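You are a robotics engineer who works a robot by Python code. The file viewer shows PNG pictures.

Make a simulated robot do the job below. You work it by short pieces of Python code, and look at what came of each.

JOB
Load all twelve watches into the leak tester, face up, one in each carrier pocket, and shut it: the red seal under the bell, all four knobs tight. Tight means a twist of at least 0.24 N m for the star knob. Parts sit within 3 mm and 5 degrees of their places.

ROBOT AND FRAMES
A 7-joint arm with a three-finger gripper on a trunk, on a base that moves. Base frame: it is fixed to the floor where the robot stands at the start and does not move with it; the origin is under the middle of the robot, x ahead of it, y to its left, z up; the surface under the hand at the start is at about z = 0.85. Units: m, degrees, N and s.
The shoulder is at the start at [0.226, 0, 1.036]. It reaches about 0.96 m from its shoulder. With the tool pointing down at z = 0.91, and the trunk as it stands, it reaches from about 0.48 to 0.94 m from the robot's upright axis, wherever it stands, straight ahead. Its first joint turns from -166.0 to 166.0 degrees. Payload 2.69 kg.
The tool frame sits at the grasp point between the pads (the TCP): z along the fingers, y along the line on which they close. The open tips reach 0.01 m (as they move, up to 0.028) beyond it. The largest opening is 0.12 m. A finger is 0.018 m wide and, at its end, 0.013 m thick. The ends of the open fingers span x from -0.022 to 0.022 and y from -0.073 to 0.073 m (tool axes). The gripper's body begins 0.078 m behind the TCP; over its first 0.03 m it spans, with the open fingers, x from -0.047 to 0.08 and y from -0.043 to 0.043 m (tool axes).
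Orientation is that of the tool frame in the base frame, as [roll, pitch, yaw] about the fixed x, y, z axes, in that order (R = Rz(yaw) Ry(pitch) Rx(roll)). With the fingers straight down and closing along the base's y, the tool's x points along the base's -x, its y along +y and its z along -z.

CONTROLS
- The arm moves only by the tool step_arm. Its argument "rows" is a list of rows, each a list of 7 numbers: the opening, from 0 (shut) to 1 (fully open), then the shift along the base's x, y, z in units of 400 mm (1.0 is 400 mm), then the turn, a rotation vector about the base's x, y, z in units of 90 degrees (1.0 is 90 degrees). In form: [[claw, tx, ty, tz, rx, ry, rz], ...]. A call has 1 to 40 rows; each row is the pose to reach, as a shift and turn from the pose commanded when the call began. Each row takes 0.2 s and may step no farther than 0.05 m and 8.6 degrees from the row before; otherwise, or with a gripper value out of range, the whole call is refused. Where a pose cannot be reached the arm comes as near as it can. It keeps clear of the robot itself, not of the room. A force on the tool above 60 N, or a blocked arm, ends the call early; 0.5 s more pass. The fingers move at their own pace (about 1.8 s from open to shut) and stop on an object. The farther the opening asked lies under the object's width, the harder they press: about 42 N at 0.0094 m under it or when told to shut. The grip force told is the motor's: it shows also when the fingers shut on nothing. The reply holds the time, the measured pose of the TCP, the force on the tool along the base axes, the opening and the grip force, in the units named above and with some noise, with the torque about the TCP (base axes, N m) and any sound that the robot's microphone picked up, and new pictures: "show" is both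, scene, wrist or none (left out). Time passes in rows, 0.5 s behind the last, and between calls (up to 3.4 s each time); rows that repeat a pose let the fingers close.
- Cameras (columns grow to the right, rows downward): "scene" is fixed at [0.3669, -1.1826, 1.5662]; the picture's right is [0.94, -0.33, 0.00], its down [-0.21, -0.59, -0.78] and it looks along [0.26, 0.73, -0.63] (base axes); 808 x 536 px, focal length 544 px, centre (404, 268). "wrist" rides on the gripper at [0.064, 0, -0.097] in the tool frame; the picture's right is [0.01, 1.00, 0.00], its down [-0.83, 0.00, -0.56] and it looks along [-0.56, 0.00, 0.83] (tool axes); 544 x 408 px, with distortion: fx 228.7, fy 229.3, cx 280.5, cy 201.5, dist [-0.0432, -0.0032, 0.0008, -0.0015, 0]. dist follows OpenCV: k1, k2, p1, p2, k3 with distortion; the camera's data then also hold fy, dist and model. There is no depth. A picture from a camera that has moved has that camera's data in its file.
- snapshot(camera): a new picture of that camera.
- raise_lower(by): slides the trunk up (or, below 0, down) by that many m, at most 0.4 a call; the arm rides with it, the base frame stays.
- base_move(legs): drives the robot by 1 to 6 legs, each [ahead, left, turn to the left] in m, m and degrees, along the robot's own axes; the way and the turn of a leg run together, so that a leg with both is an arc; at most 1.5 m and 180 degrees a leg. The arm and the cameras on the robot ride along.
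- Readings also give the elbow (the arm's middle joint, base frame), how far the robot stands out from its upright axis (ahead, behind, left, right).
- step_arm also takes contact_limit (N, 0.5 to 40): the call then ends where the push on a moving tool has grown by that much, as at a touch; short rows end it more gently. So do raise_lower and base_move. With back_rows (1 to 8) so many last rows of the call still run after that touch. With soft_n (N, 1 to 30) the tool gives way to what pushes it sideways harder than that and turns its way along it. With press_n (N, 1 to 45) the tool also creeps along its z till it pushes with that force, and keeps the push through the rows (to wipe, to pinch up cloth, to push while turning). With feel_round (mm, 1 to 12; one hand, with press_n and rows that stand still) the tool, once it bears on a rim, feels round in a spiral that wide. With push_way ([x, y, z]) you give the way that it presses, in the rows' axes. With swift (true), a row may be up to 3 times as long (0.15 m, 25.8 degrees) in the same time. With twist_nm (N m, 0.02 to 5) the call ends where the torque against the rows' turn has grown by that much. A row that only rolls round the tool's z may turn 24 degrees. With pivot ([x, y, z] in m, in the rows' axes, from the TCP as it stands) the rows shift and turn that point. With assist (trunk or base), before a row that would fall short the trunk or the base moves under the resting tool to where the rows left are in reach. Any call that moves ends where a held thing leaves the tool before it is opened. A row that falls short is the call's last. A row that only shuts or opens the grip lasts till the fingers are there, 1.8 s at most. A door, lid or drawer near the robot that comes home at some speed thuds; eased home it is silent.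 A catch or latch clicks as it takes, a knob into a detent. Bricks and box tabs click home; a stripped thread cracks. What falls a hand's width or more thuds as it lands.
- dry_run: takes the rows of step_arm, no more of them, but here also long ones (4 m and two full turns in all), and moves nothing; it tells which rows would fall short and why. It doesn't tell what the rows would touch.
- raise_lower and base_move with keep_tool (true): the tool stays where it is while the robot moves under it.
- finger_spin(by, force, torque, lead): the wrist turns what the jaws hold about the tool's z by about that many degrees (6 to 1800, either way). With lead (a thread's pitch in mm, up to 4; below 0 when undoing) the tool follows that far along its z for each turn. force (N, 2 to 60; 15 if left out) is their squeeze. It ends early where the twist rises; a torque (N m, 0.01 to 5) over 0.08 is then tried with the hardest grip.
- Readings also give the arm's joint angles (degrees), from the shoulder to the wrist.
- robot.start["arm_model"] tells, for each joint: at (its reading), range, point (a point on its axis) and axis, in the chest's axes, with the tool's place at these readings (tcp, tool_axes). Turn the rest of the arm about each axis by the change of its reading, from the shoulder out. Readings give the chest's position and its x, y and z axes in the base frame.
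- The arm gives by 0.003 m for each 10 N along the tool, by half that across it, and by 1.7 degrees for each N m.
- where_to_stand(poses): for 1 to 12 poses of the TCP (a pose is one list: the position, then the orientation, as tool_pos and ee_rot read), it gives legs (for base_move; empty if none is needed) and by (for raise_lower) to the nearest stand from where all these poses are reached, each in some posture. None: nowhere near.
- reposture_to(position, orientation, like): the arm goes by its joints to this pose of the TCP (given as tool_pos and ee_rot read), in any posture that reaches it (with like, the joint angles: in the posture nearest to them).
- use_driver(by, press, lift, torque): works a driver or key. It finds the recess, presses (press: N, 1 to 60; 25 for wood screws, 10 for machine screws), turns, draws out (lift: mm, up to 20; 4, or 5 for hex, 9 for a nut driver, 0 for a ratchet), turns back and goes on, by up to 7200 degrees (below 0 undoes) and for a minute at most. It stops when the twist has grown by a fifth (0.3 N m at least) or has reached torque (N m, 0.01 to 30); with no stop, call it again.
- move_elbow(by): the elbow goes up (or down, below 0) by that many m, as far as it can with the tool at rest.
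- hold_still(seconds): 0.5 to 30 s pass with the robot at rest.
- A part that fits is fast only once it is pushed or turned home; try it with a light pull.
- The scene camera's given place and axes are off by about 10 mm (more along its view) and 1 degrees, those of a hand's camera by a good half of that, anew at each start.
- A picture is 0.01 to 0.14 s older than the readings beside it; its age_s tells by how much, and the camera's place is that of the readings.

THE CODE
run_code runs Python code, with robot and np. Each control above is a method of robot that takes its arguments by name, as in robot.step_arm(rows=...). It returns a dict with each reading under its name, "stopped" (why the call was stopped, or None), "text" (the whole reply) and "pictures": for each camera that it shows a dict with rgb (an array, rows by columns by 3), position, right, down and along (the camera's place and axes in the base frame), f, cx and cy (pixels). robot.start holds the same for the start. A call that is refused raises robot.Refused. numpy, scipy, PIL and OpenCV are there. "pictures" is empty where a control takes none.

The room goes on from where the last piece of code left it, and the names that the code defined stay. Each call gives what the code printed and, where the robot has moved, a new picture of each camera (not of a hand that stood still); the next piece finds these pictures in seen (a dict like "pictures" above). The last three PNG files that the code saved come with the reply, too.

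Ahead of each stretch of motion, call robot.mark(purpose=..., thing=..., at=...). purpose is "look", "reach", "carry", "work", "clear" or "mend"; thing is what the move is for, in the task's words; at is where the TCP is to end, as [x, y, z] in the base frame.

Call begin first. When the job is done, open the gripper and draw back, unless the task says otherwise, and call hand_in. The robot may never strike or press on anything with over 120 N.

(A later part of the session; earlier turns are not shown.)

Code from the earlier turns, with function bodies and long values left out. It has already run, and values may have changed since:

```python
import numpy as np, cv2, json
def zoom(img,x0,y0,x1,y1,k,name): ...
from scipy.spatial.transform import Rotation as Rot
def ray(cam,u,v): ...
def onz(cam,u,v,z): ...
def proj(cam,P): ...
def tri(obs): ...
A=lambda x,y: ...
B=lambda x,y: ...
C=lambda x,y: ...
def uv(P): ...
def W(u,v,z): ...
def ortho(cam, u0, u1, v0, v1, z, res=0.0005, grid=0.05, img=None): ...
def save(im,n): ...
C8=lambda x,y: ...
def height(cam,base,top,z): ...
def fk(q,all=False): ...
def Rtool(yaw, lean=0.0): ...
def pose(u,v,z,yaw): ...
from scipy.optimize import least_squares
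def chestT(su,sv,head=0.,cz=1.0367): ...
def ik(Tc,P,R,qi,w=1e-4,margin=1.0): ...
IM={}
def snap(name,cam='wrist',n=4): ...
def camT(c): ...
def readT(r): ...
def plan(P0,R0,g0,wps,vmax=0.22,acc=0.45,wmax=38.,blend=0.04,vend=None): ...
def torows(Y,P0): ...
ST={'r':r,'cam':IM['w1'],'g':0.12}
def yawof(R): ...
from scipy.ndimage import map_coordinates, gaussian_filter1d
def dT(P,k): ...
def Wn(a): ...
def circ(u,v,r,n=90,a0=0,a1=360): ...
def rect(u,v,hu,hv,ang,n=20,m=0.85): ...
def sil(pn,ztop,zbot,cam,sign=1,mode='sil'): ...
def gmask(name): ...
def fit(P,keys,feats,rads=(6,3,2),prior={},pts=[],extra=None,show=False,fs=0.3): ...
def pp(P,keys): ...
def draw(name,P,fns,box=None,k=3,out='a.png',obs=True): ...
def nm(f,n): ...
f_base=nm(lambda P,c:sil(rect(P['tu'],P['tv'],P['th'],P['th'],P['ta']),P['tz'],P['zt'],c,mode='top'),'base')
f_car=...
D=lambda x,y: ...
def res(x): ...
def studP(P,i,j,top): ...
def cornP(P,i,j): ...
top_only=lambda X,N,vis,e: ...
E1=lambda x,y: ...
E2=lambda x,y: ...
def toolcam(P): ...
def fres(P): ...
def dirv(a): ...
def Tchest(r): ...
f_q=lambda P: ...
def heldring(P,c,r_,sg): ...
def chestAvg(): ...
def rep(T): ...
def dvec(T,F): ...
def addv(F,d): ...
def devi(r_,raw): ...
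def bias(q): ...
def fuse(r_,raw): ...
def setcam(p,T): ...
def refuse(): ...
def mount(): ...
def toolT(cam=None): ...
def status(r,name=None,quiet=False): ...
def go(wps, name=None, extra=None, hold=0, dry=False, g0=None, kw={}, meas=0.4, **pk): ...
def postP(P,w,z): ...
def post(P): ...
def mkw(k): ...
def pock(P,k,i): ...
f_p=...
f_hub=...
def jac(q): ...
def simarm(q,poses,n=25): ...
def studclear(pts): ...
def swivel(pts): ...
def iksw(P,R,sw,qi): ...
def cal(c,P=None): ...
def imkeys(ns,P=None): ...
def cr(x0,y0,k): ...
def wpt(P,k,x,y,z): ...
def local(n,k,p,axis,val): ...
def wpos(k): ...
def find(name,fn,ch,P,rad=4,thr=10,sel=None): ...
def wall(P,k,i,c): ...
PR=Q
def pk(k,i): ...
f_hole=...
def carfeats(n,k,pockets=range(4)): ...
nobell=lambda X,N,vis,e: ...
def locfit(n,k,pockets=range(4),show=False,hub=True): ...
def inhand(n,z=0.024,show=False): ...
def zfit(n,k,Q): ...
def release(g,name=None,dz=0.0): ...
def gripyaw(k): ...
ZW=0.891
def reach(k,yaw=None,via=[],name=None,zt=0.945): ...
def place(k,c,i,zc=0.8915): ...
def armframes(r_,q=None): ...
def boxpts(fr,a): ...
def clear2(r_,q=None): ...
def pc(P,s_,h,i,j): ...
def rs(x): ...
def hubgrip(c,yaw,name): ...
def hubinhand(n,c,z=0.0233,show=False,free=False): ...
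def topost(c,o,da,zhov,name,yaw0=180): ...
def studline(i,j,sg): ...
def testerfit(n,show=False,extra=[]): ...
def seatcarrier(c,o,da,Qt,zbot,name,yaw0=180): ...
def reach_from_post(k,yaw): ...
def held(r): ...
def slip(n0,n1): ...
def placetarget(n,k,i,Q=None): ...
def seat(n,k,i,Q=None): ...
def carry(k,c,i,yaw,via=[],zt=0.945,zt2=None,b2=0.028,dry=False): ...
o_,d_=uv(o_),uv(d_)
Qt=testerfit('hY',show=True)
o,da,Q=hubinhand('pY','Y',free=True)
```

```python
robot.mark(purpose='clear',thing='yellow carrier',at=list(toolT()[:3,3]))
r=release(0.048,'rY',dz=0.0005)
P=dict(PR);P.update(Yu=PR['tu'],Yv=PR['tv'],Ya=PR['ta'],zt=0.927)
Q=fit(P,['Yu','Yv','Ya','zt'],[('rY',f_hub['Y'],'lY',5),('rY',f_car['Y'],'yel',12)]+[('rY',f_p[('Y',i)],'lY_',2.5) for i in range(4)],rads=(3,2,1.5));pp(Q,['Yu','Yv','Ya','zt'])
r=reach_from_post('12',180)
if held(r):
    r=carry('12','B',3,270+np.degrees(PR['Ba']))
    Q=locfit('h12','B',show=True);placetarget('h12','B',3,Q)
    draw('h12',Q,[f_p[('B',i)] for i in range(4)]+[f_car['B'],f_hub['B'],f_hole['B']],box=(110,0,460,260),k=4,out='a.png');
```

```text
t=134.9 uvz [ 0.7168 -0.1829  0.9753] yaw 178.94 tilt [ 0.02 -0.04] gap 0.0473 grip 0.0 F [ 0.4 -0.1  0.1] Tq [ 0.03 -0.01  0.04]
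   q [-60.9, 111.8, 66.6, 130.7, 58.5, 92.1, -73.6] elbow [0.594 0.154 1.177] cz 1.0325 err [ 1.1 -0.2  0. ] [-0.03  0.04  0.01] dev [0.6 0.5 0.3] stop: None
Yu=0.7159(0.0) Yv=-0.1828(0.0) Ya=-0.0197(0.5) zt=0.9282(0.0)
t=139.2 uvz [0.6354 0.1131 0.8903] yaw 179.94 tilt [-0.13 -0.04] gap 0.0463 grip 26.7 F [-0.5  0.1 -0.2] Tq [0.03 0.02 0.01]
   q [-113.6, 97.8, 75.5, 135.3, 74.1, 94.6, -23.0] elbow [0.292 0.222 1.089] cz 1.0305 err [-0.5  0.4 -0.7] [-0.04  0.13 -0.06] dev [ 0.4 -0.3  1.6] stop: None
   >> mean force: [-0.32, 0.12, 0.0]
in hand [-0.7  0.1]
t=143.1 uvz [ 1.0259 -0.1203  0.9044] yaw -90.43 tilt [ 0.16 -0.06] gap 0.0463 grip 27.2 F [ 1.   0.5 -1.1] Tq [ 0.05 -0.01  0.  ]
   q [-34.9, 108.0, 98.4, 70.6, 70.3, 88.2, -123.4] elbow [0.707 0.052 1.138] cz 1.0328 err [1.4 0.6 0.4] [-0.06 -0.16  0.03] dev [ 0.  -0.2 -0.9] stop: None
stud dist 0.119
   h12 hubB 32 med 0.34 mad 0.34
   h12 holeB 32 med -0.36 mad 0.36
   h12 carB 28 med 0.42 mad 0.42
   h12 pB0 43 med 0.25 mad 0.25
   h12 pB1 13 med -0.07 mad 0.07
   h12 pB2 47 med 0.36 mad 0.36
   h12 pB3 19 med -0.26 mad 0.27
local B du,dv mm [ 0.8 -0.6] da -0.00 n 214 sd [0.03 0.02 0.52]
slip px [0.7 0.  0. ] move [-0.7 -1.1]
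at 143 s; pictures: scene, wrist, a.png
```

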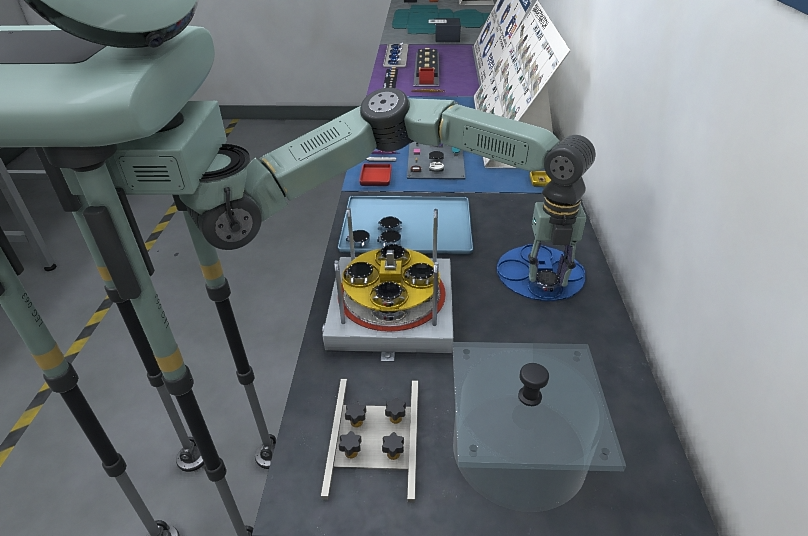

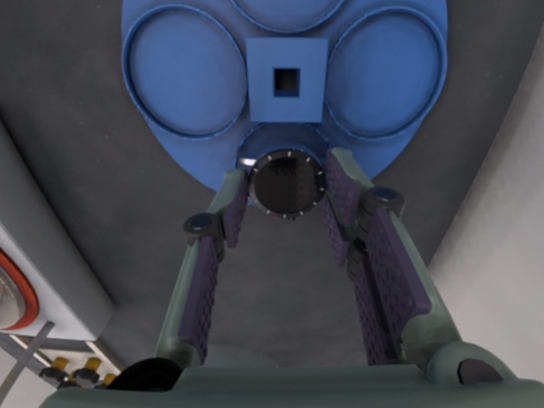

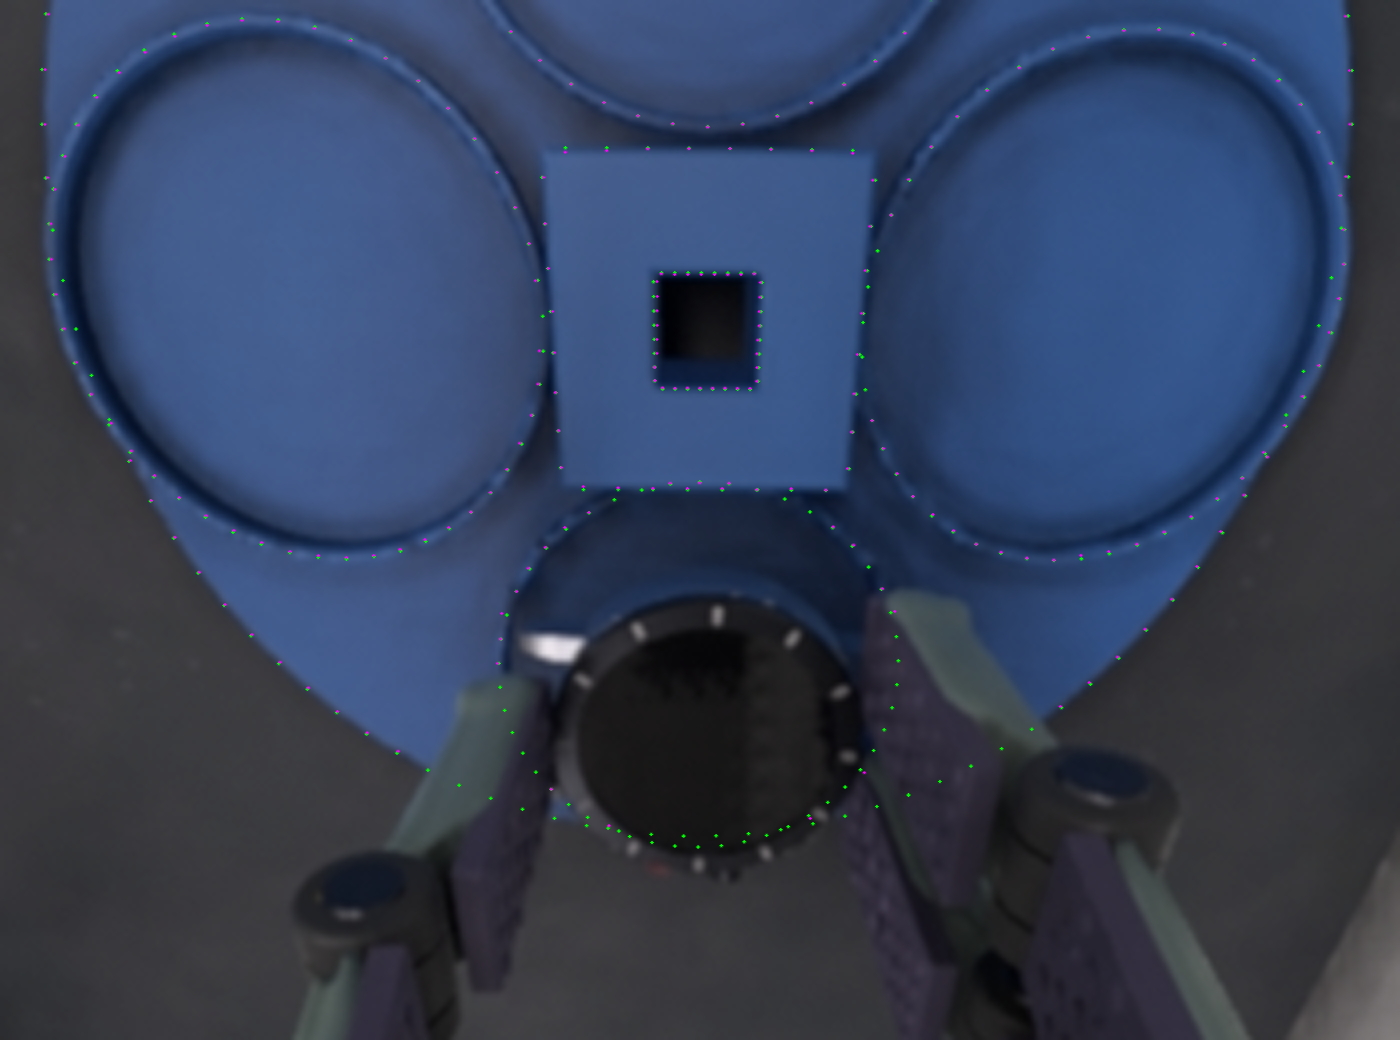

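```python
ok=place('12','B',3,zc=0.891)
if ok:
    r=reach('22',272,via=[(0.86,0.02)])
    if held(r):
        r=carry('22','B',1,270+np.degrees(PR['Ba']));ok=place('22','B',1,zc=0.891)
```

```text
local B du,dv mm [ 0.8 -0.6] da -0.00 n 214 sd [0.03 0.02 0.52]
slip px [0.7 0.  0. ] move [-0.7 -1.1]
t=144.9 uvz [ 1.0247 -0.1221  0.8911] yaw -90.42 tilt [ 0.09 -0.09] gap 0.0463 grip 27.7 F [-0.2  1.   0.3] Tq [-0.03  0.01  0.  ]
   q [-35.0, 107.1, 99.0, 71.5, 70.9, 87.1, -124.0] elbow [0.708 0.052 1.132] cz 1.0328 err [-0.5 -0.7  3.1] [-0.03  0.08  0.01] dev [-0.3 -0.5 -0.8] stop: stopped in row 6: the force on the tool changed by as much as was asked; the commanded pose now lies on the row's line, as far along as the tool got
   >> stopped in row 6: the force on the tool changed by as much as was asked; the commanded pose now lies on the row's line, as far along as the tool got
local B du,dv mm [ 0.6 -0.5] da -0.08 n 203 sd [0.03 0.03 0.72]
slip px [0.65 0.   0.  ] move [0.2 0.8]
t=145.4 uvz [ 1.0247 -0.1221  0.8911] yaw -90.42 tilt [ 0.08 -0.08] gap 0.0563 grip 0.8 F [0.4 0.5 0.2] Tq [-0.03 -0.02  0.03]
   q [-35.0, 107.1, 99.0, 71.5, 70.9, 87.1, -124.0] elbow [0.708 0.052 1.132] cz 1.0328 err [-0. -0. -0.] [ 0.01  0.   -0.  ] dev [-0.3 -0.5 -0.9] stop: None
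   >> mean force: [-0.19, -0.01, -0.03]
local B du,dv mm [ 0.6 -0.5] da -0.04 n 212 sd [0.03 0.03 0.68]
watch - pocket mm [-0.1 -0.7] n 32
t=149.8 uvz [0.7012 0.0968 0.8919] yaw -87.99 tilt [-0.19  0.13] gap 0.0458 grip 25.3 F [1.2 0.1 1.1] Tq [ 0.02 -0.02 -0.01]
   q [-101.7, 102.6, 79.7, 128.4, 73.8, 90.3, -119.6] elbow [0.366 0.231 1.116] cz 1.0329 err [-0.  -0.3  0.9] [0.13 0.19 0.01] dev [-1.1  0.3 -0.7] stop: None
   >> mean force: [0.25, -0.06, 0.26]
in hand [0.3 0.1] swivel 83
t=153.4 uvz [ 1.025  -0.0104  0.9033] yaw -90.54 tilt [-0.25  0.13] gap 0.0458 grip 25.1 F [ 0.3  0.1 -1. ] Tq [0.02 0.05 0.01]
   q [-43.6, 104.0, 93.6, 67.4, 75.7, 92.4, -112.8] elbow [0.679 0.099 1.115] cz 1.0328 err [-0.3 -0.8 -0.7] [ 0.13  0.25 -0.08] dev [-0.4 -0.2 -0.8] stop: None
stud dist 0.138
local B du,dv mm [ 0.  -0.6] da -0.10 n 210 sd [0.04 0.04 1.03]
slip px [0.85 0.   0.  ] move [0.5 0.2]
t=155.2 uvz [ 1.0258 -0.0091  0.8915] yaw -90.48 tilt [-0.12  0.15] gap 0.0458 grip 24.8 F [ 0.2  0.1 -0.3] Tq [0.01 0.   0.  ]
   q [-43.8, 103.2, 94.2, 67.9, 76.3, 91.3, -113.0] elbow [0.682 0.101 1.11 ] cz 1.0328 err [0.3 1.1 3.5] [ 0.02 -0.14  0.06] dev [-0.7  0.2 -1.6] stop: stopped in row 6: the force on the tool changed by as much as was asked; the commanded pose now lies on the row's line, as far along as the tool got
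   >> stopped in row 6: the force on the tool changed by as much as was asked; the commanded pose now lies on the row's line, as far along as the tool got
local B du,dv mm [ 0.5 -0.3] da -0.04 n 217 sd [0.03 0.03 0.94]
slip px [0.83 0.   0.  ] move [ 0.1 -0.8]
t=155.7 uvz [ 1.0258 -0.0091  0.8915] yaw -90.48 tilt [-0.12  0.15] gap 0.056 grip 0.6 F [ 0.1 -0.2  0.3] Tq [-0.01  0.02 -0.05]
   q [-43.8, 103.2, 94.2, 67.9, 76.3, 91.3, -113.0] elbow [0.682 0.101 1.11 ] cz 1.0328 err [-0.  0. -0.] [-0.  0.  0.] dev [-0.8  0.3 -1.6] stop: None
   >> mean force: [-0.22, -0.02, 0.12]
local B du,dv mm [ 0.5 -0.3] da -0.05 n 222 sd [0.03 0.03 0.87]
watch - pocket mm [0.  0.8] n 20
at 156 s; pictures: scene, wrist, a.png
```

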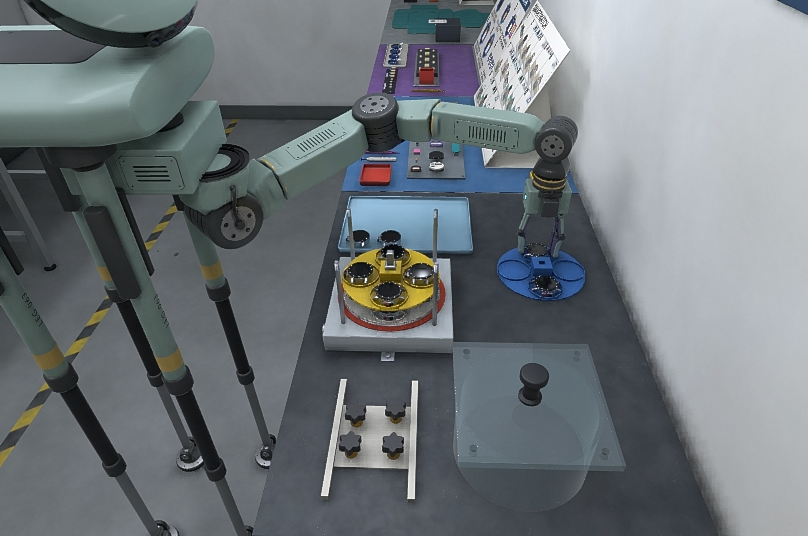

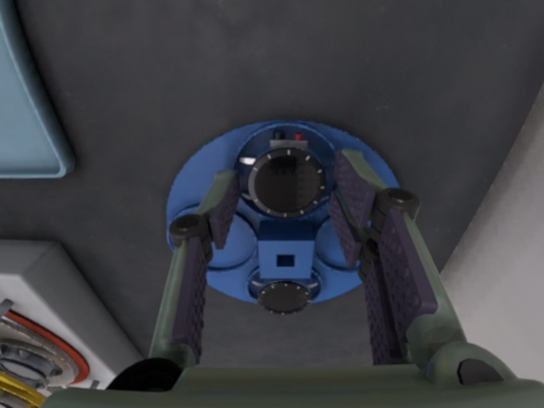

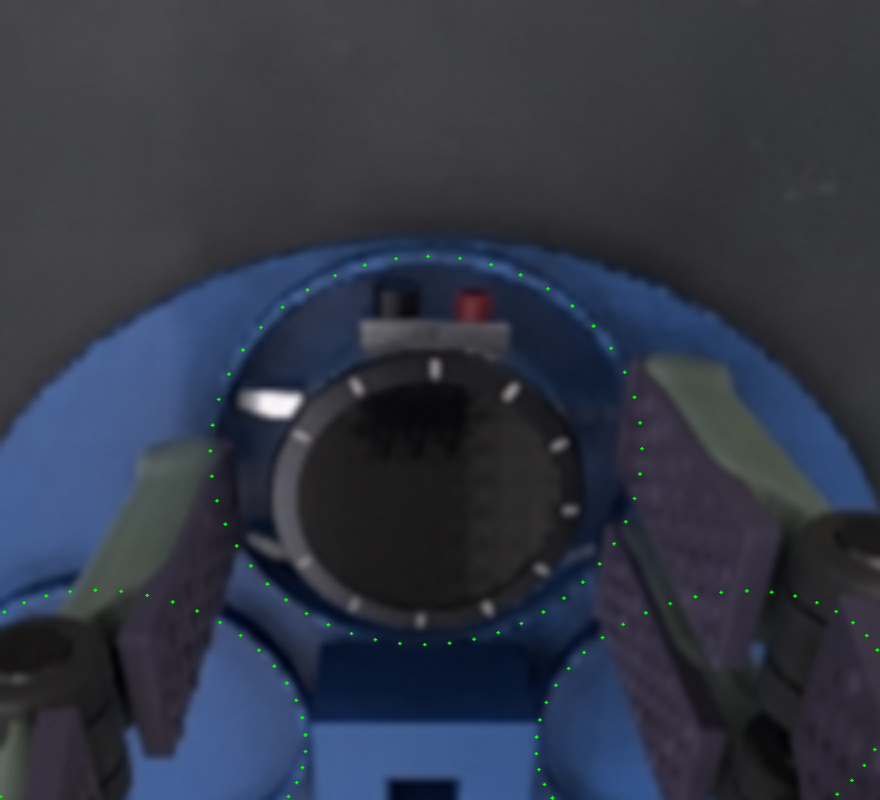

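```python
I=IM['r22']['rgb'].astype(float).mean(-1)
for y in (100,150,200,250):
    g=gaussian_filter1d(I[y,440:],1.0,order=1);x=440+g.argmax();print(uv(onz(cal('r22'),x,y,0.85)),end=' ')
print()
r=reach('21',178)
if held(r):
    r=carry('21','B',2,180+np.degrees(PR['Ba']),via=[(0.84,0.0)]);ok=place('21','B',2,zc=0.891)
    if ok: r=reach('11',180,via=[(0.83,0.005)])
```

```text
[1.1735 0.0393 0.85  ] [1.1728 0.0077 0.85  ] [ 1.1714 -0.0312  0.85  ] [ 1.1703 -0.0822  0.85  ] 
t=160.3 uvz [0.7051 0.0398 0.8904] yaw 178.03 tilt [-0.2  -0.05] gap 0.0461 grip 26.2 F [0.7 0.3 1.3] Tq [-0.02 -0.02 -0.03]
   q [-94.9, 97.3, 76.3, 133.1, 75.1, 95.0, -37.5] elbow [0.409 0.239 1.088] cz 1.0329 err [-0.2  0.4 -0.6] [-0.05  0.2   0.03] dev [-0.7 -0.3 -0.7] stop: None
   >> mean force: [-0.18, 0.23, 0.56]
in hand [-0.5  0.1] swivel 89
t=163.5 uvz [ 0.97   -0.0656  0.9028] yaw 179.57 tilt [ 0.04 -0.27] gap 0.0461 grip 25.2 F [-0.2 -1.5 -0.1] Tq [-0.02  0.02  0.02]
   q [-48.7, 102.5, 87.8, 85.6, 77.5, 92.9, -36.8] elbow [0.662 0.124 1.112] cz 1.0329 err [ 0.6 -0.7 -1.2] [-0.27 -0.04  0.03] dev [-0.5  0.3 -0.7] stop: None
stud dist 0.152
local B du,dv mm [-0.   0.1] da -0.12 n 197 sd [0.03 0.03 0.67]
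slip px [0.5  0.   0.75] move [-0.7  1.1]
t=165.4 uvz [ 0.9683 -0.0638  0.8901] yaw 179.59 tilt [ 0.03 -0.29] gap 0.0461 grip 25.3 F [ 1.1 -0.3 -0.4] Tq [-0.01 -0.    0.01]
   q [-49.2, 101.6, 88.6, 86.5, 78.3, 91.9, -37.0] elbow [0.662 0.127 1.11 ] cz 1.0329 err [-0.9  0.8  2.1] [-0.02  0.    0.02] dev [-1.  -0.8  0.3] stop: stopped in row 6: the force on the tool changed by as much as was asked; the commanded pose now lies on the row's line, as far along as the tool got
   >> stopped in row 6: the force on the tool changed by as much as was asked; the commanded pose now lies on the row's line, as far along as the tool got
local B du,dv mm [-0.   0.2] da -0.10 n 166 sd [0.03 0.03 0.71]
slip px [0.41 0.   0.75] move [ 0.9 -0.6]
t=166.0 uvz [ 0.9683 -0.0637  0.8902] yaw 179.59 tilt [ 0.03 -0.29] gap 0.0562 grip 0.1 F [-0.4  0.8 -0.8] Tq [-0.01 -0.04  0.02]
   q [-49.2, 101.6, 88.6, 86.5, 78.3, 91.9, -37.0] elbow [0.662 0.127 1.11 ] cz 1.0329 err [-0.  0.  0.] [-0.01 -0.   -0.  ] dev [-1.1 -0.7  0.3] stop: None
   >> mean force: [-0.3, 0.16, -0.28]
local B du,dv mm [-0.1  0.2] da -0.11 n 185 sd [0.03 0.03 0.71]
watch - pocket mm [-0.3  0.5] n 25
t=170.1 uvz [0.6346 0.0417 0.8908] yaw 179.90 tilt [-0.02  0.22] gap 0.0464 grip 25.5 F [ 0.6 -0.4  0.1] Tq [ 0.03 -0.03 -0.02]
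   q [-106.9, 96.1, 72.5, 143.5, 72.4, 95.5, -38.0] elbow [0.335 0.237 1.082] cz 1.034 err [ 0.3  0.6 -0.2] [ 0.22  0.02 -0.1 ] dev [-0.7 -0.5 -0.7] stop: None
   >> mean force: [0.08, 0.1, 0.17]
in hand [-0.8 -0.2] swivel 90
at 170 s; pictures: scene, wrist, a.png
```

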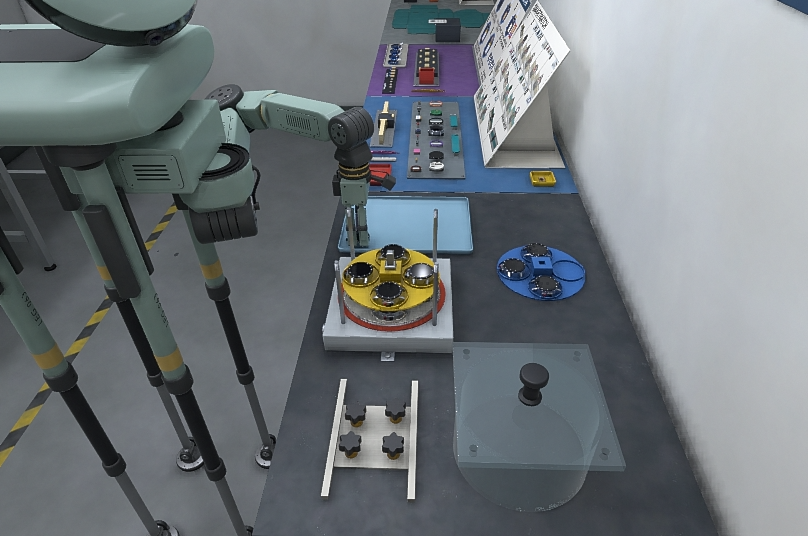

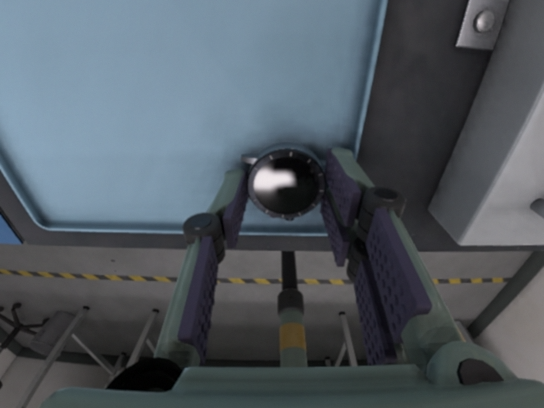

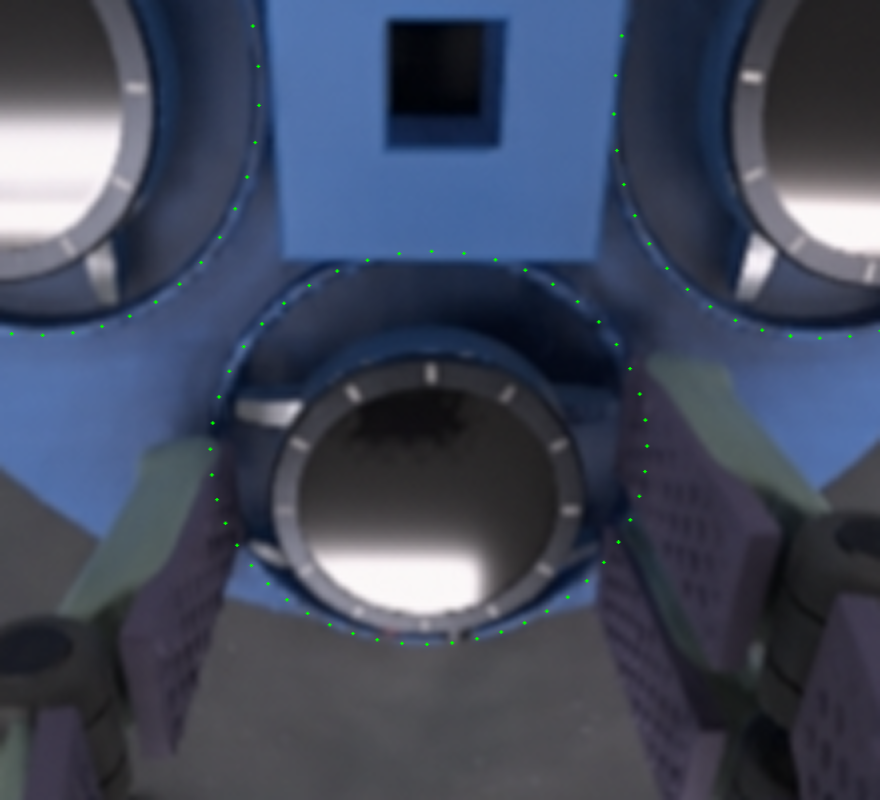

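```python
assert held(ST['r'])
p=uv(toolT()[:3,3]);yaw=np.degrees(PR['Ba'])-0.05;tg=uv(W(*pk('B',0),0)-Rtool(yaw)@ST['x'])[:2]
wp=[(W(p[0],p[1],0.95),None,None),(W(0.84,0.035,0.96),Rtool(100),None),(W(*tg,0.945),Rtool(yaw),None),(W(*tg,0.904),None,None)]
kw=dict(vmax=0.2,acc=0.35,vend=0.15,wmax=41,blend=[0.028,0.08,0.028],meas=0.3)
Y=go(wp,dry=True,**kw)
# camera tip against the studs along the way
cl=[]
for y in Y:
    R=Rot.from_rotvec(y[3:6]).as_matrix()@toolT()[:3,:3];c=uv(y[:3]+R@[0.075,0,-0.1])[:2]
    cl.append(min(np.linalg.norm(c-uv(studP(PR,i,1,1))[:2]) for i in (-1,1)))
print('camera to studs',np.round(min(cl),3))
robot.mark(purpose='carry',thing='watch',at=list(W(*tg,ZW)))
r=go(wp,name='h11',**kw)
ok=place('11','B',0,zc=0.891)
```

```text
29 every row is in reach
camera to studs 0.074
t=176.2 uvz [ 1.0814 -0.0657  0.9038] yaw -0.43 tilt [0.04 0.04] gap 0.0464 grip 25.7 F [-0.4  0.5  0. ] Tq [-0.03 -0.   -0.01]
   q [-28.6, 97.7, 85.3, 48.7, 87.3, 98.6, 160.1] elbow [0.736 0.023 1.084] cz 1.0332 err [ 1.1  0.  -0.2] [ 0.04 -0.04  0.07] dev [-1.4 -0.2  0. ] stop: None
local B du,dv mm [1.7 0. ] da -0.29 n 197 sd [0.03 0.03 0.74]
slip px [0.64 0.25 0.  ] move [ 0.6 -0.3]
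t=178.1 uvz [ 1.0814 -0.0659  0.8908] yaw -0.34 tilt [ 0.01 -0.02] gap 0.0464 grip 25.2 F [-0.   0.9  1. ] Tq [-0.    0.03  0.01]
   q [-29.0, 96.7, 85.7, 49.6, 87.6, 97.6, 159.6] elbow [0.735 0.028 1.078] cz 1.0332 err [-0.6  0.1  2.8] [-0.06  0.03  0.09] dev [-1.3  0.1 -0.5] stop: stopped in row 6: the force on the tool changed by as much as was asked; the commanded pose now lies on the row's line, as far along as the tool got
   >> stopped in row 6: the force on the tool changed by as much as was asked; the commanded pose now lies on the row's line, as far along as the tool got
local B du,dv mm [1.8 0. ] da -0.10 n 203 sd [0.03 0.03 0.67]
slip px [0.61 0.   0.  ] move [0.7 0.1]
t=178.6 uvz [ 1.0813 -0.0658  0.8908] yaw -0.34 tilt [ 0.01 -0.01] gap 0.0559 grip 0.1 F [0.7 0.2 0.1] Tq [-0.03  0.04 -0.02]
   q [-29.0, 96.7, 85.7, 49.6, 87.6, 97.6, 159.6] elbow [0.735 0.028 1.078] cz 1.0332 err [-0.1  0.1 -0. ] [0.01 0.   0.  ] dev [-1.3  0.2 -0.6] stop: None
   >> mean force: [0.12, -0.29, -0.09]
local B du,dv mm [1.7 0. ] da -0.09 n 211 sd [0.03 0.03 0.64]
watch - pocket mm [-1. -0.] n 24
at 179 s; pictures: scene, wrist, a.png
```

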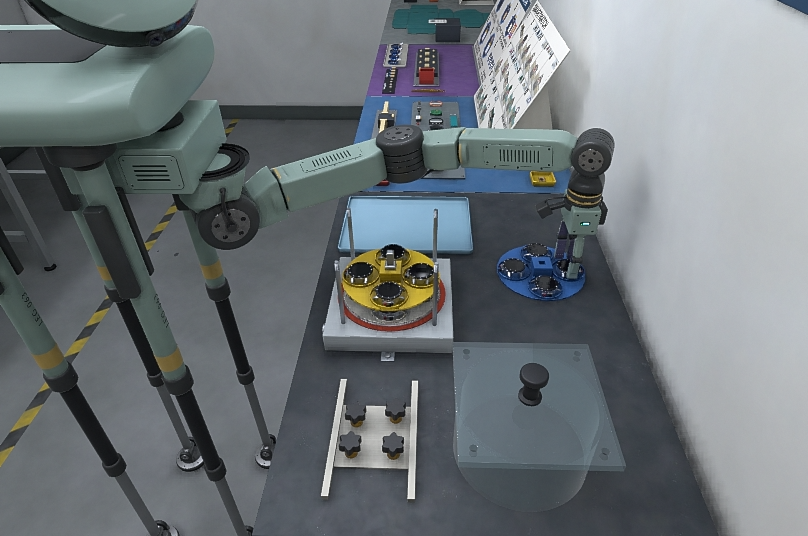

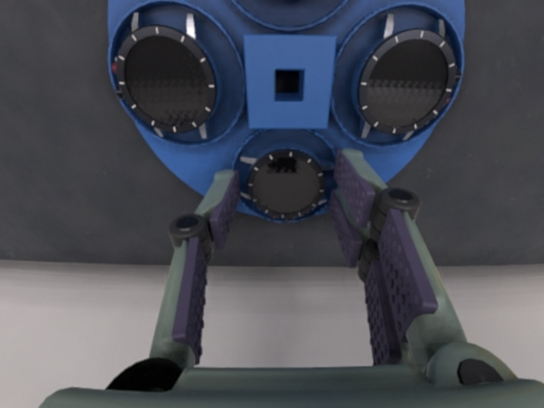

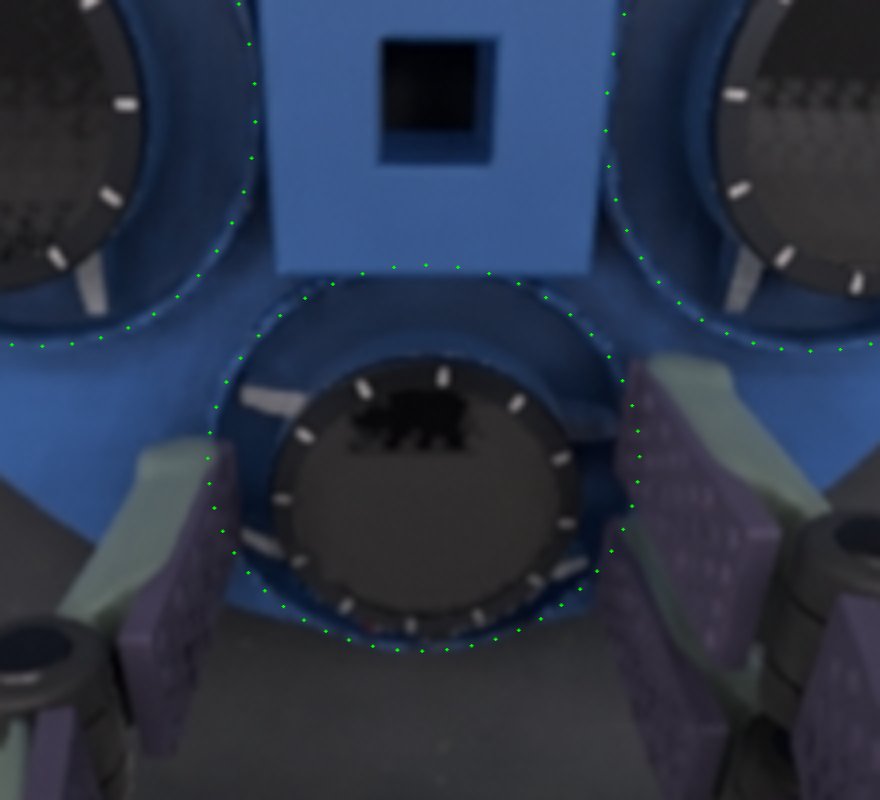

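```python
PR['Bu']+=0.0008;PR['Ba']-=np.radians(0.08)
r=hubgrip('B',np.degrees(PR['Ba']),'gB');o,da,Q=hubinhand('gB','B',free=True,show=True)
draw('gB',Q,[f_p[('B',i)] for i in range(4)]+[f_car['B'],f_hub['B'],f_hole['B']],box=(110,0,460,300),k=3.5,out='a.png');
if 0.0215<o[2]<0.0252 and abs(r['finger_gap']-0.038)<0.0008 and r['grasp_force']>35:
    robot.mark(purpose='carry',thing='blue carrier',at=list(W(PR['tu'],PR['tv'],1.008)))
    r=topost('B',o,da,1.041,'hB',yaw0=0)
    o,da,Q=hubinhand('hB','B',free=True);Qt=testerfit('hB',show=True)
    draw('hB',Qt,[f_base,np.array([studP(Qt,i,j,t) for i in (-1,1) for j in (-1,1) for t in (0,1)])],k=2.5,out='b.png');
    snap('sB','scene',6);zoom(IM['sB']['rgb'],320,190,460,350,7,'c.png')
```

```text
t=181.7 uvz [ 1.0265 -0.0663  0.8967] yaw -0.98 tilt [ 0.15 -0.04] gap 0.038 grip 42.1 F [0.3 0.2 0.4] Tq [ 0.23 -0.2  -0.03]
   q [-39.8, 96.9, 84.0, 70.3, 85.5, 97.8, 150.1] elbow [0.701 0.089 1.079] cz 1.0332 err [ 0.7 -0.9 -0.3] [-0.04 -0.15 -0.44] dev [-1.3  0.1 -0.2] stop: None
   >> mean force: [0.35, 0.94, 0.12]
   gB hubB 28 med 0.01 mad 0.23
   gB holeB 32 med -0.33 mad 0.33
   gB carB 47 med -0.03 mad 0.10
   gB pB0 19 med -0.42 mad 0.61
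   gB pB1 26 med -0.13 mad 0.16
   gB pB2 43 med 0.15 mad 0.18
   gB pB3 34 med -0.06 mad 0.18
hub top in hand mm [-0.4 -0.1 23.6] turn 0.10
25 every row is in reach
least clearance to studs 0.018
t=187.1 uvz [ 0.7162 -0.1827  1.0417] yaw -1.20 tilt [-0.02  0.05] gap 0.038 grip 42.5 F [ 0.3  0.7 -4.2] Tq [0.03 0.   0.01]
   q [-57.8, 110.8, 57.6, 124.1, 53.9, 102.5, 105.0] elbow [0.605 0.148 1.178] cz 1.0343 err [-0.4 -1.   0.7] [0.05 0.02 0.05] dev [-0.7  0.5 -0.6] stop: None
hub top in hand mm [-0.5 -0.1 23.6] turn 0.09
   hB base 12 med -1.10 mad 1.13
   hB stud-1-1-1 16 med -0.11 mad 0.11
   hB stud-1-11 1 med -1.88 mad 1.88
   hB stud-111 4 med 0.08 mad 0.08
   hB stud1-11 8 med -0.77 mad 0.86
tester du,dv [-0.4  0.7] da 0.29 [0.06 0.25 0.74]
at 187 s; pictures: scene, wrist, a.png, b.png, c.png
```

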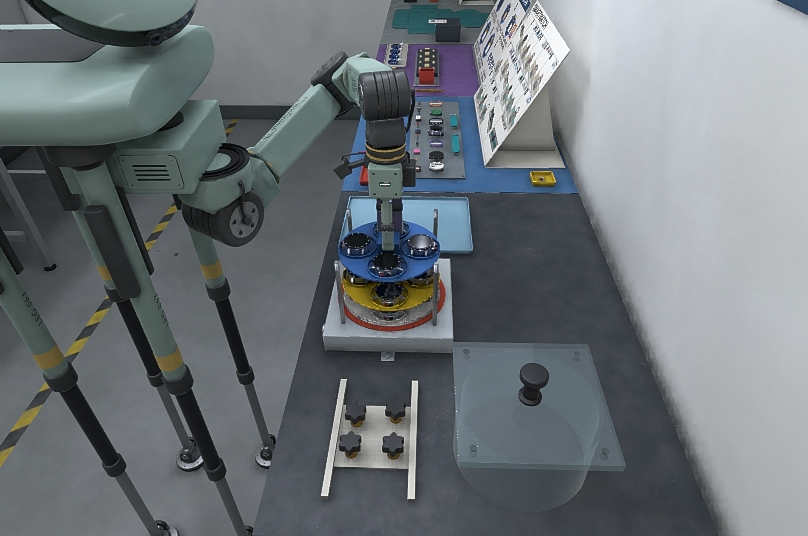

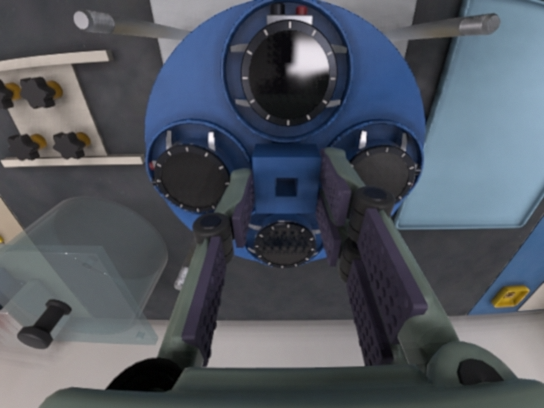

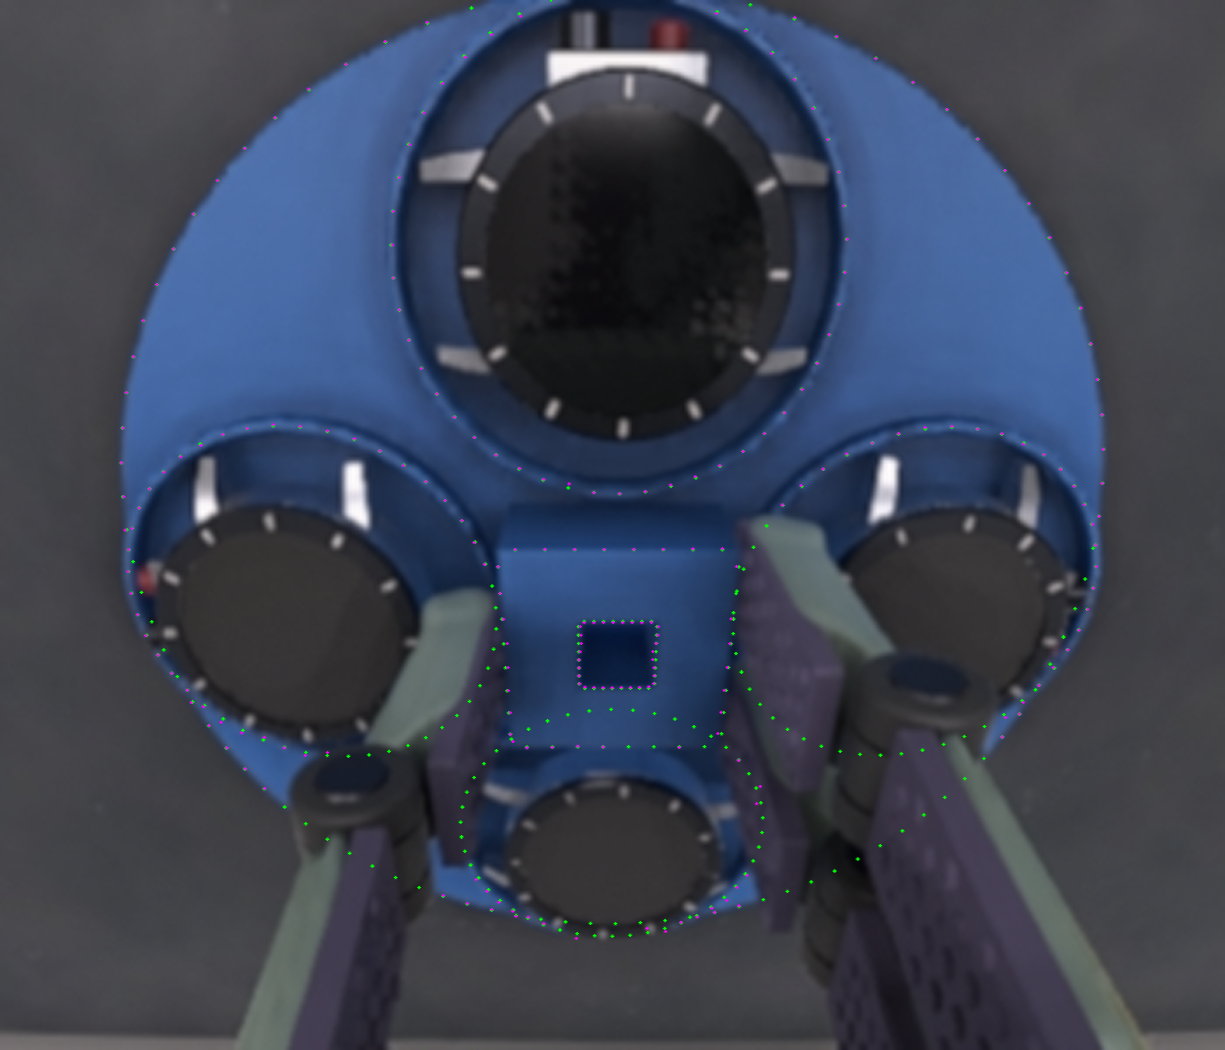

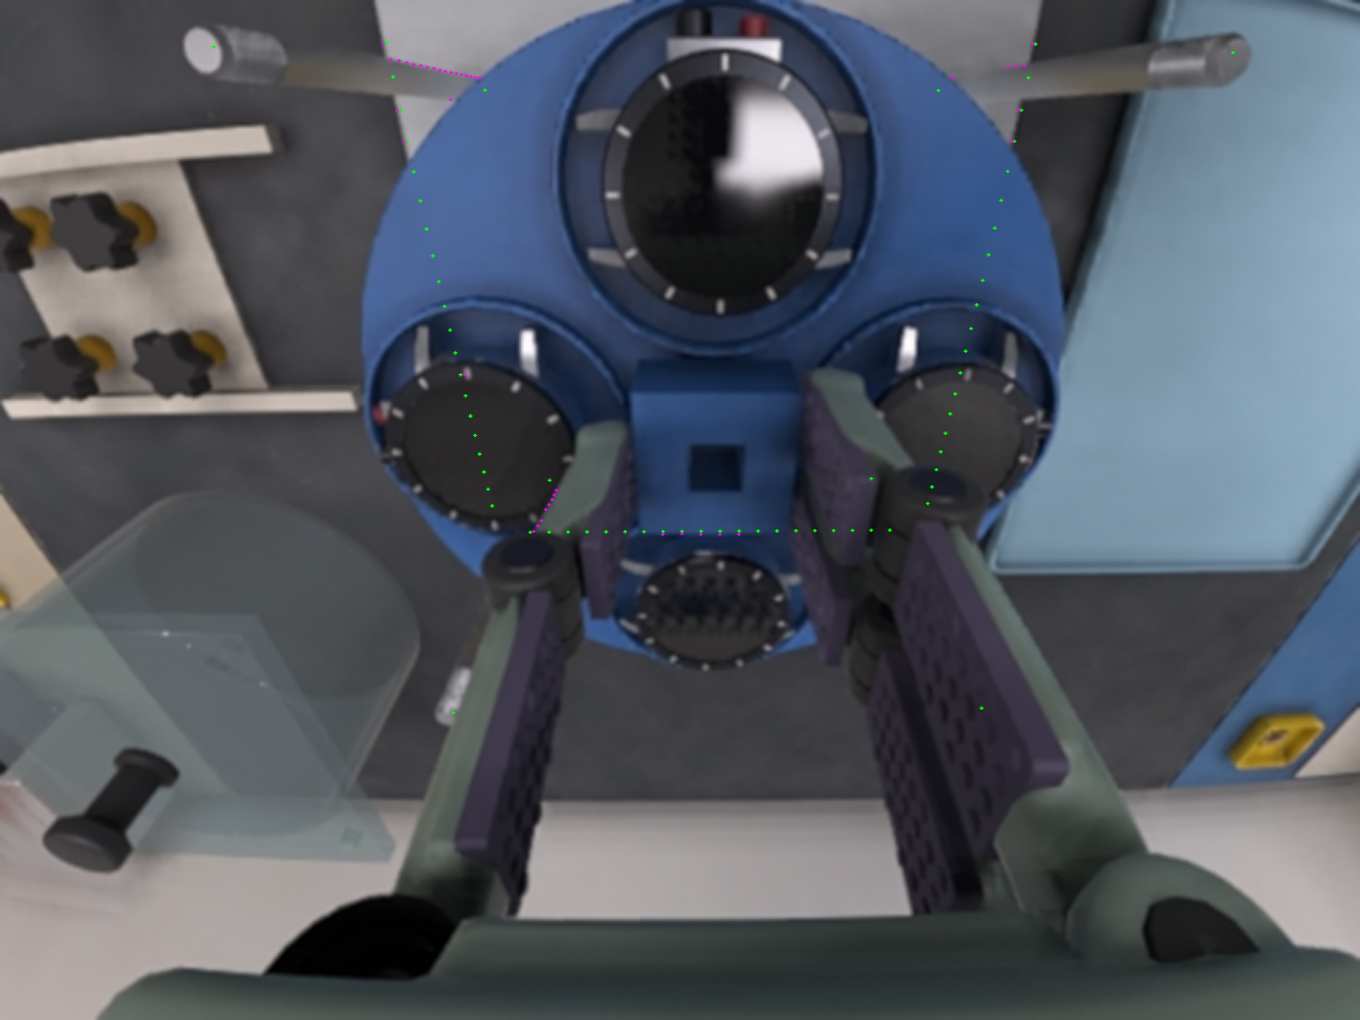

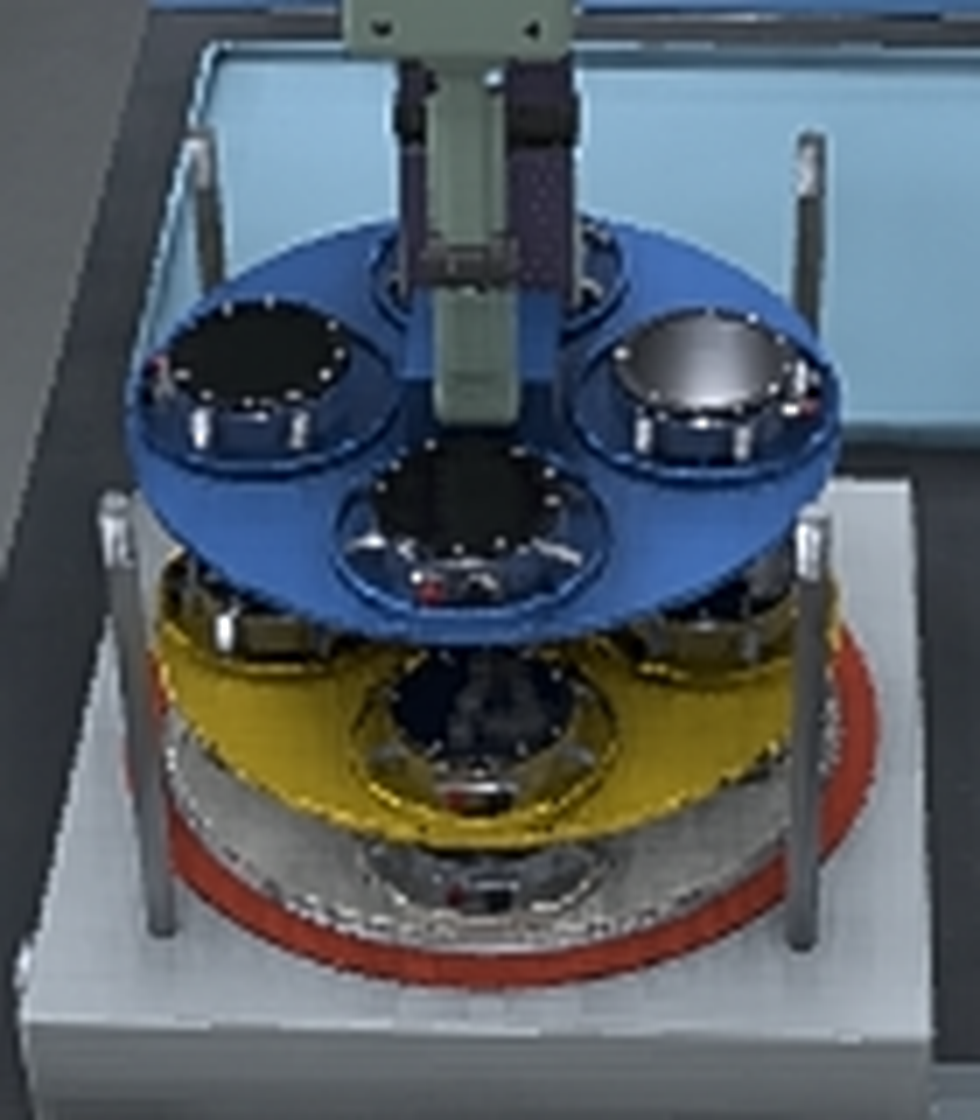

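```python
T=toolT();c=uv(T[:3,3]+T[:3,:3]@(o+[0,0,0.0239]));print('blue bottom centre',c)
P=dict(PR);P.update(Bu=c[0],Bv=c[1],Ba=PR['ta'],zt=c[2])
Q1=fit(P,['Bu','Bv'],[('sB',f_car['B'],'blue',8,lambda X,N,vis,e:(e[:,1]>245)|(np.abs(e[:,0]-388)>30)),('sB',f_p[('B',0)],'lB_',3),('sB',f_p[('B',2)],'lB_',3),('sB',f_p[('B',3)],'lB_',3)],rads=(2,1.5));pp(Q1,['Bu','Bv'])
P.update(Yu=PR['tu'],Yv=PR['tv'],Ya=PR['ta'],zt=0.9275)
Q2=fit(P,['Yu','Yv'],[('sB',f_car['Y'],'yel',12,lambda X,N,vis,e:e[:,1]>272),('sB',f_p[('Y',3)],'lY_',3,lambda X,N,vis,e:e[:,1]>288)],rads=(2,1.5));pp(Q2,['Yu','Yv'])
tops=np.array([studP(PR,i,j,1) for i in (-1,1) for j in (-1,1)])
ims=[draw('hB',PR,[tops],box=b,k=10,out=None,obs=False) for b in [(65,0,125,40),(450,0,510,40)]]
ims2=[draw('hY',PR,[tops],box=(0,0,60,40),k=10,out=None,obs=False),draw('hB',PR,[tops],box=(150,260,210,300),k=10,out=None,obs=False)]
save(np.vstack([np.hstack(ims),np.hstack(ims2)]),'a.png')
```

```text
blue bottom centre [ 0.7167 -0.1827  0.9942]
Bu=0.7160(0.1) Bv=-0.1832(0.1)
Yu=0.7173(0.2) Yv=-0.1824(0.2)
at 187 s; pictures: a.png
```

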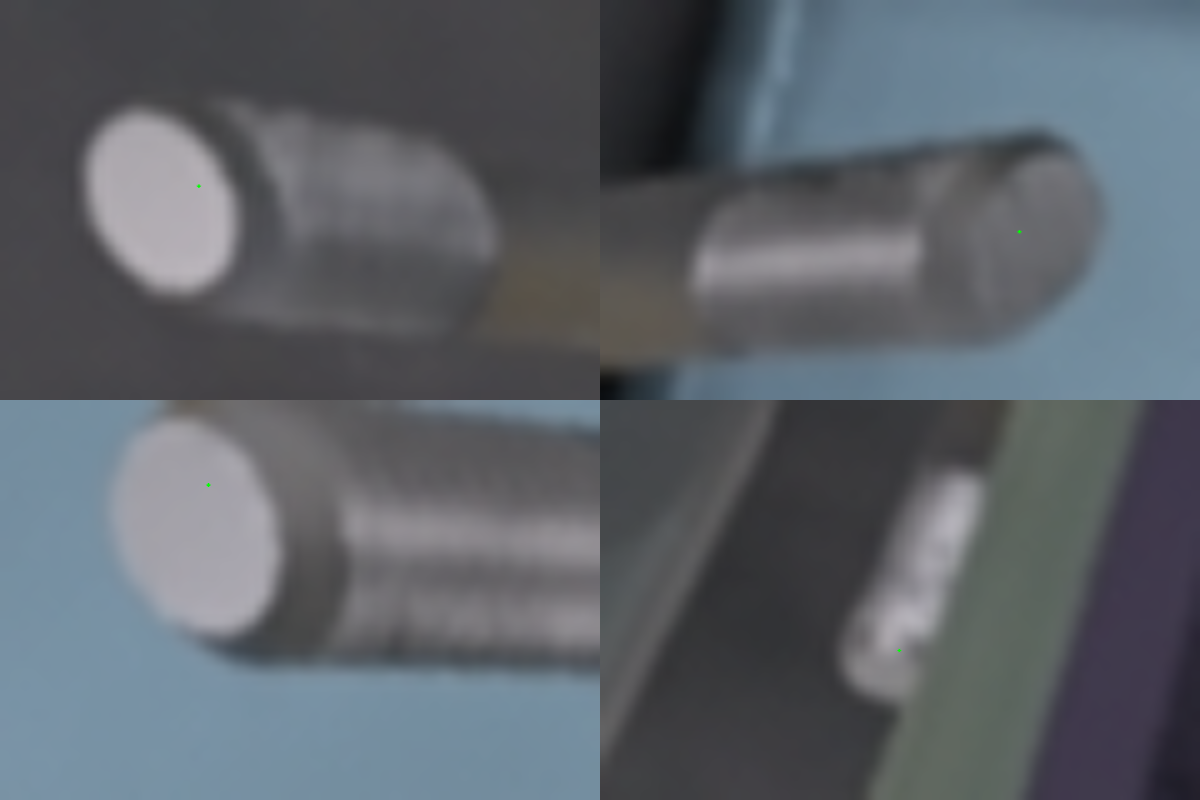

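```python
def studfit(n,obs,ks=('tu','tv','stz')):
    P={a:b for a,b in PR.items() if not a.startswith(n+'_')}
    def rs(x):
        Q=dict(P);Q.update(zip(ks,x));return np.concatenate([w*(proj(cal(n,Q),studP(Q,i,j,1))[0]-p) for i,j,p,w in obs])
    so=least_squares(rs,[P[k] for k in ks],x_scale=0.001);print(dict(zip(ks,so.x.round(4))),so.fun.round(1));P.update(zip(ks,so.x));return P
Qt=studfit('hB',[(-1,-1,(80.65,19.65),1),(-1,1,(493.05,23.35),1),(1,-1,(178.05,286.75),0.5)])
studfit('hB',[(-1,-1,(80.65,19.65),1),(-1,1,(493.05,23.35),1),(1,-1,(178.05,286.75),0.5)],('tu','tv','stz','ta'));
```

```text
{'tu': np.float64(0.7174), 'tv': np.float64(-0.1823), 'stz': np.float64(1.0268)} [-0.  -0.3 -0.1  0.3  0.   0. ]
{'tu': np.float64(0.7174), 'tv': np.float64(-0.1823), 'stz': np.float64(1.0268), 'ta': np.float64(-0.019)} [-0.  -0.1 -0.   0.   0.2  0.1]
at 187 s; pictures: none, as the robot has not moved
```

```python
PR['stz']=1.0262;Qt['tu']+=0.0002
r=seatcarrier('B',o,da,Qt,0.9615,'pB',yaw0=0)
o,da,Q=hubinhand('pB','B',free=True)
snap('sB2','scene',4);zoom(IM['sB2']['rgb'],320,190,460,350,7,'a.png')
```

```text
move [0.9 0.4] expect z 1.0090
t=190.1 uvz [ 0.7169 -0.1821  1.0098] yaw -1.29 tilt [-0.04  0.03] gap 0.038 grip 41.2 F [-0.4  0.2 -2.9] Tq [ 0.02 -0.02  0.01]
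   q [-58.0, 108.3, 60.8, 127.5, 57.3, 100.2, 104.3] elbow [0.611 0.152 1.164] cz 1.0342 err [-0.2  0.2  3.8] [ 0.03  0.04 -0.05] dev [-0.5  0.3 -0.9] stop: stopped in row 13: the force on the tool changed by as much as was asked; the commanded pose now lies on the row's line, as far along as the tool got
   >> stopped in row 13: the force on the tool changed by as much as was asked; the commanded pose now lies on the row's line, as far along as the tool got
hub top in hand mm [-0.5 -0.1 23.6] turn 0.09
at 190 s; pictures: scene, wrist, a.png
```

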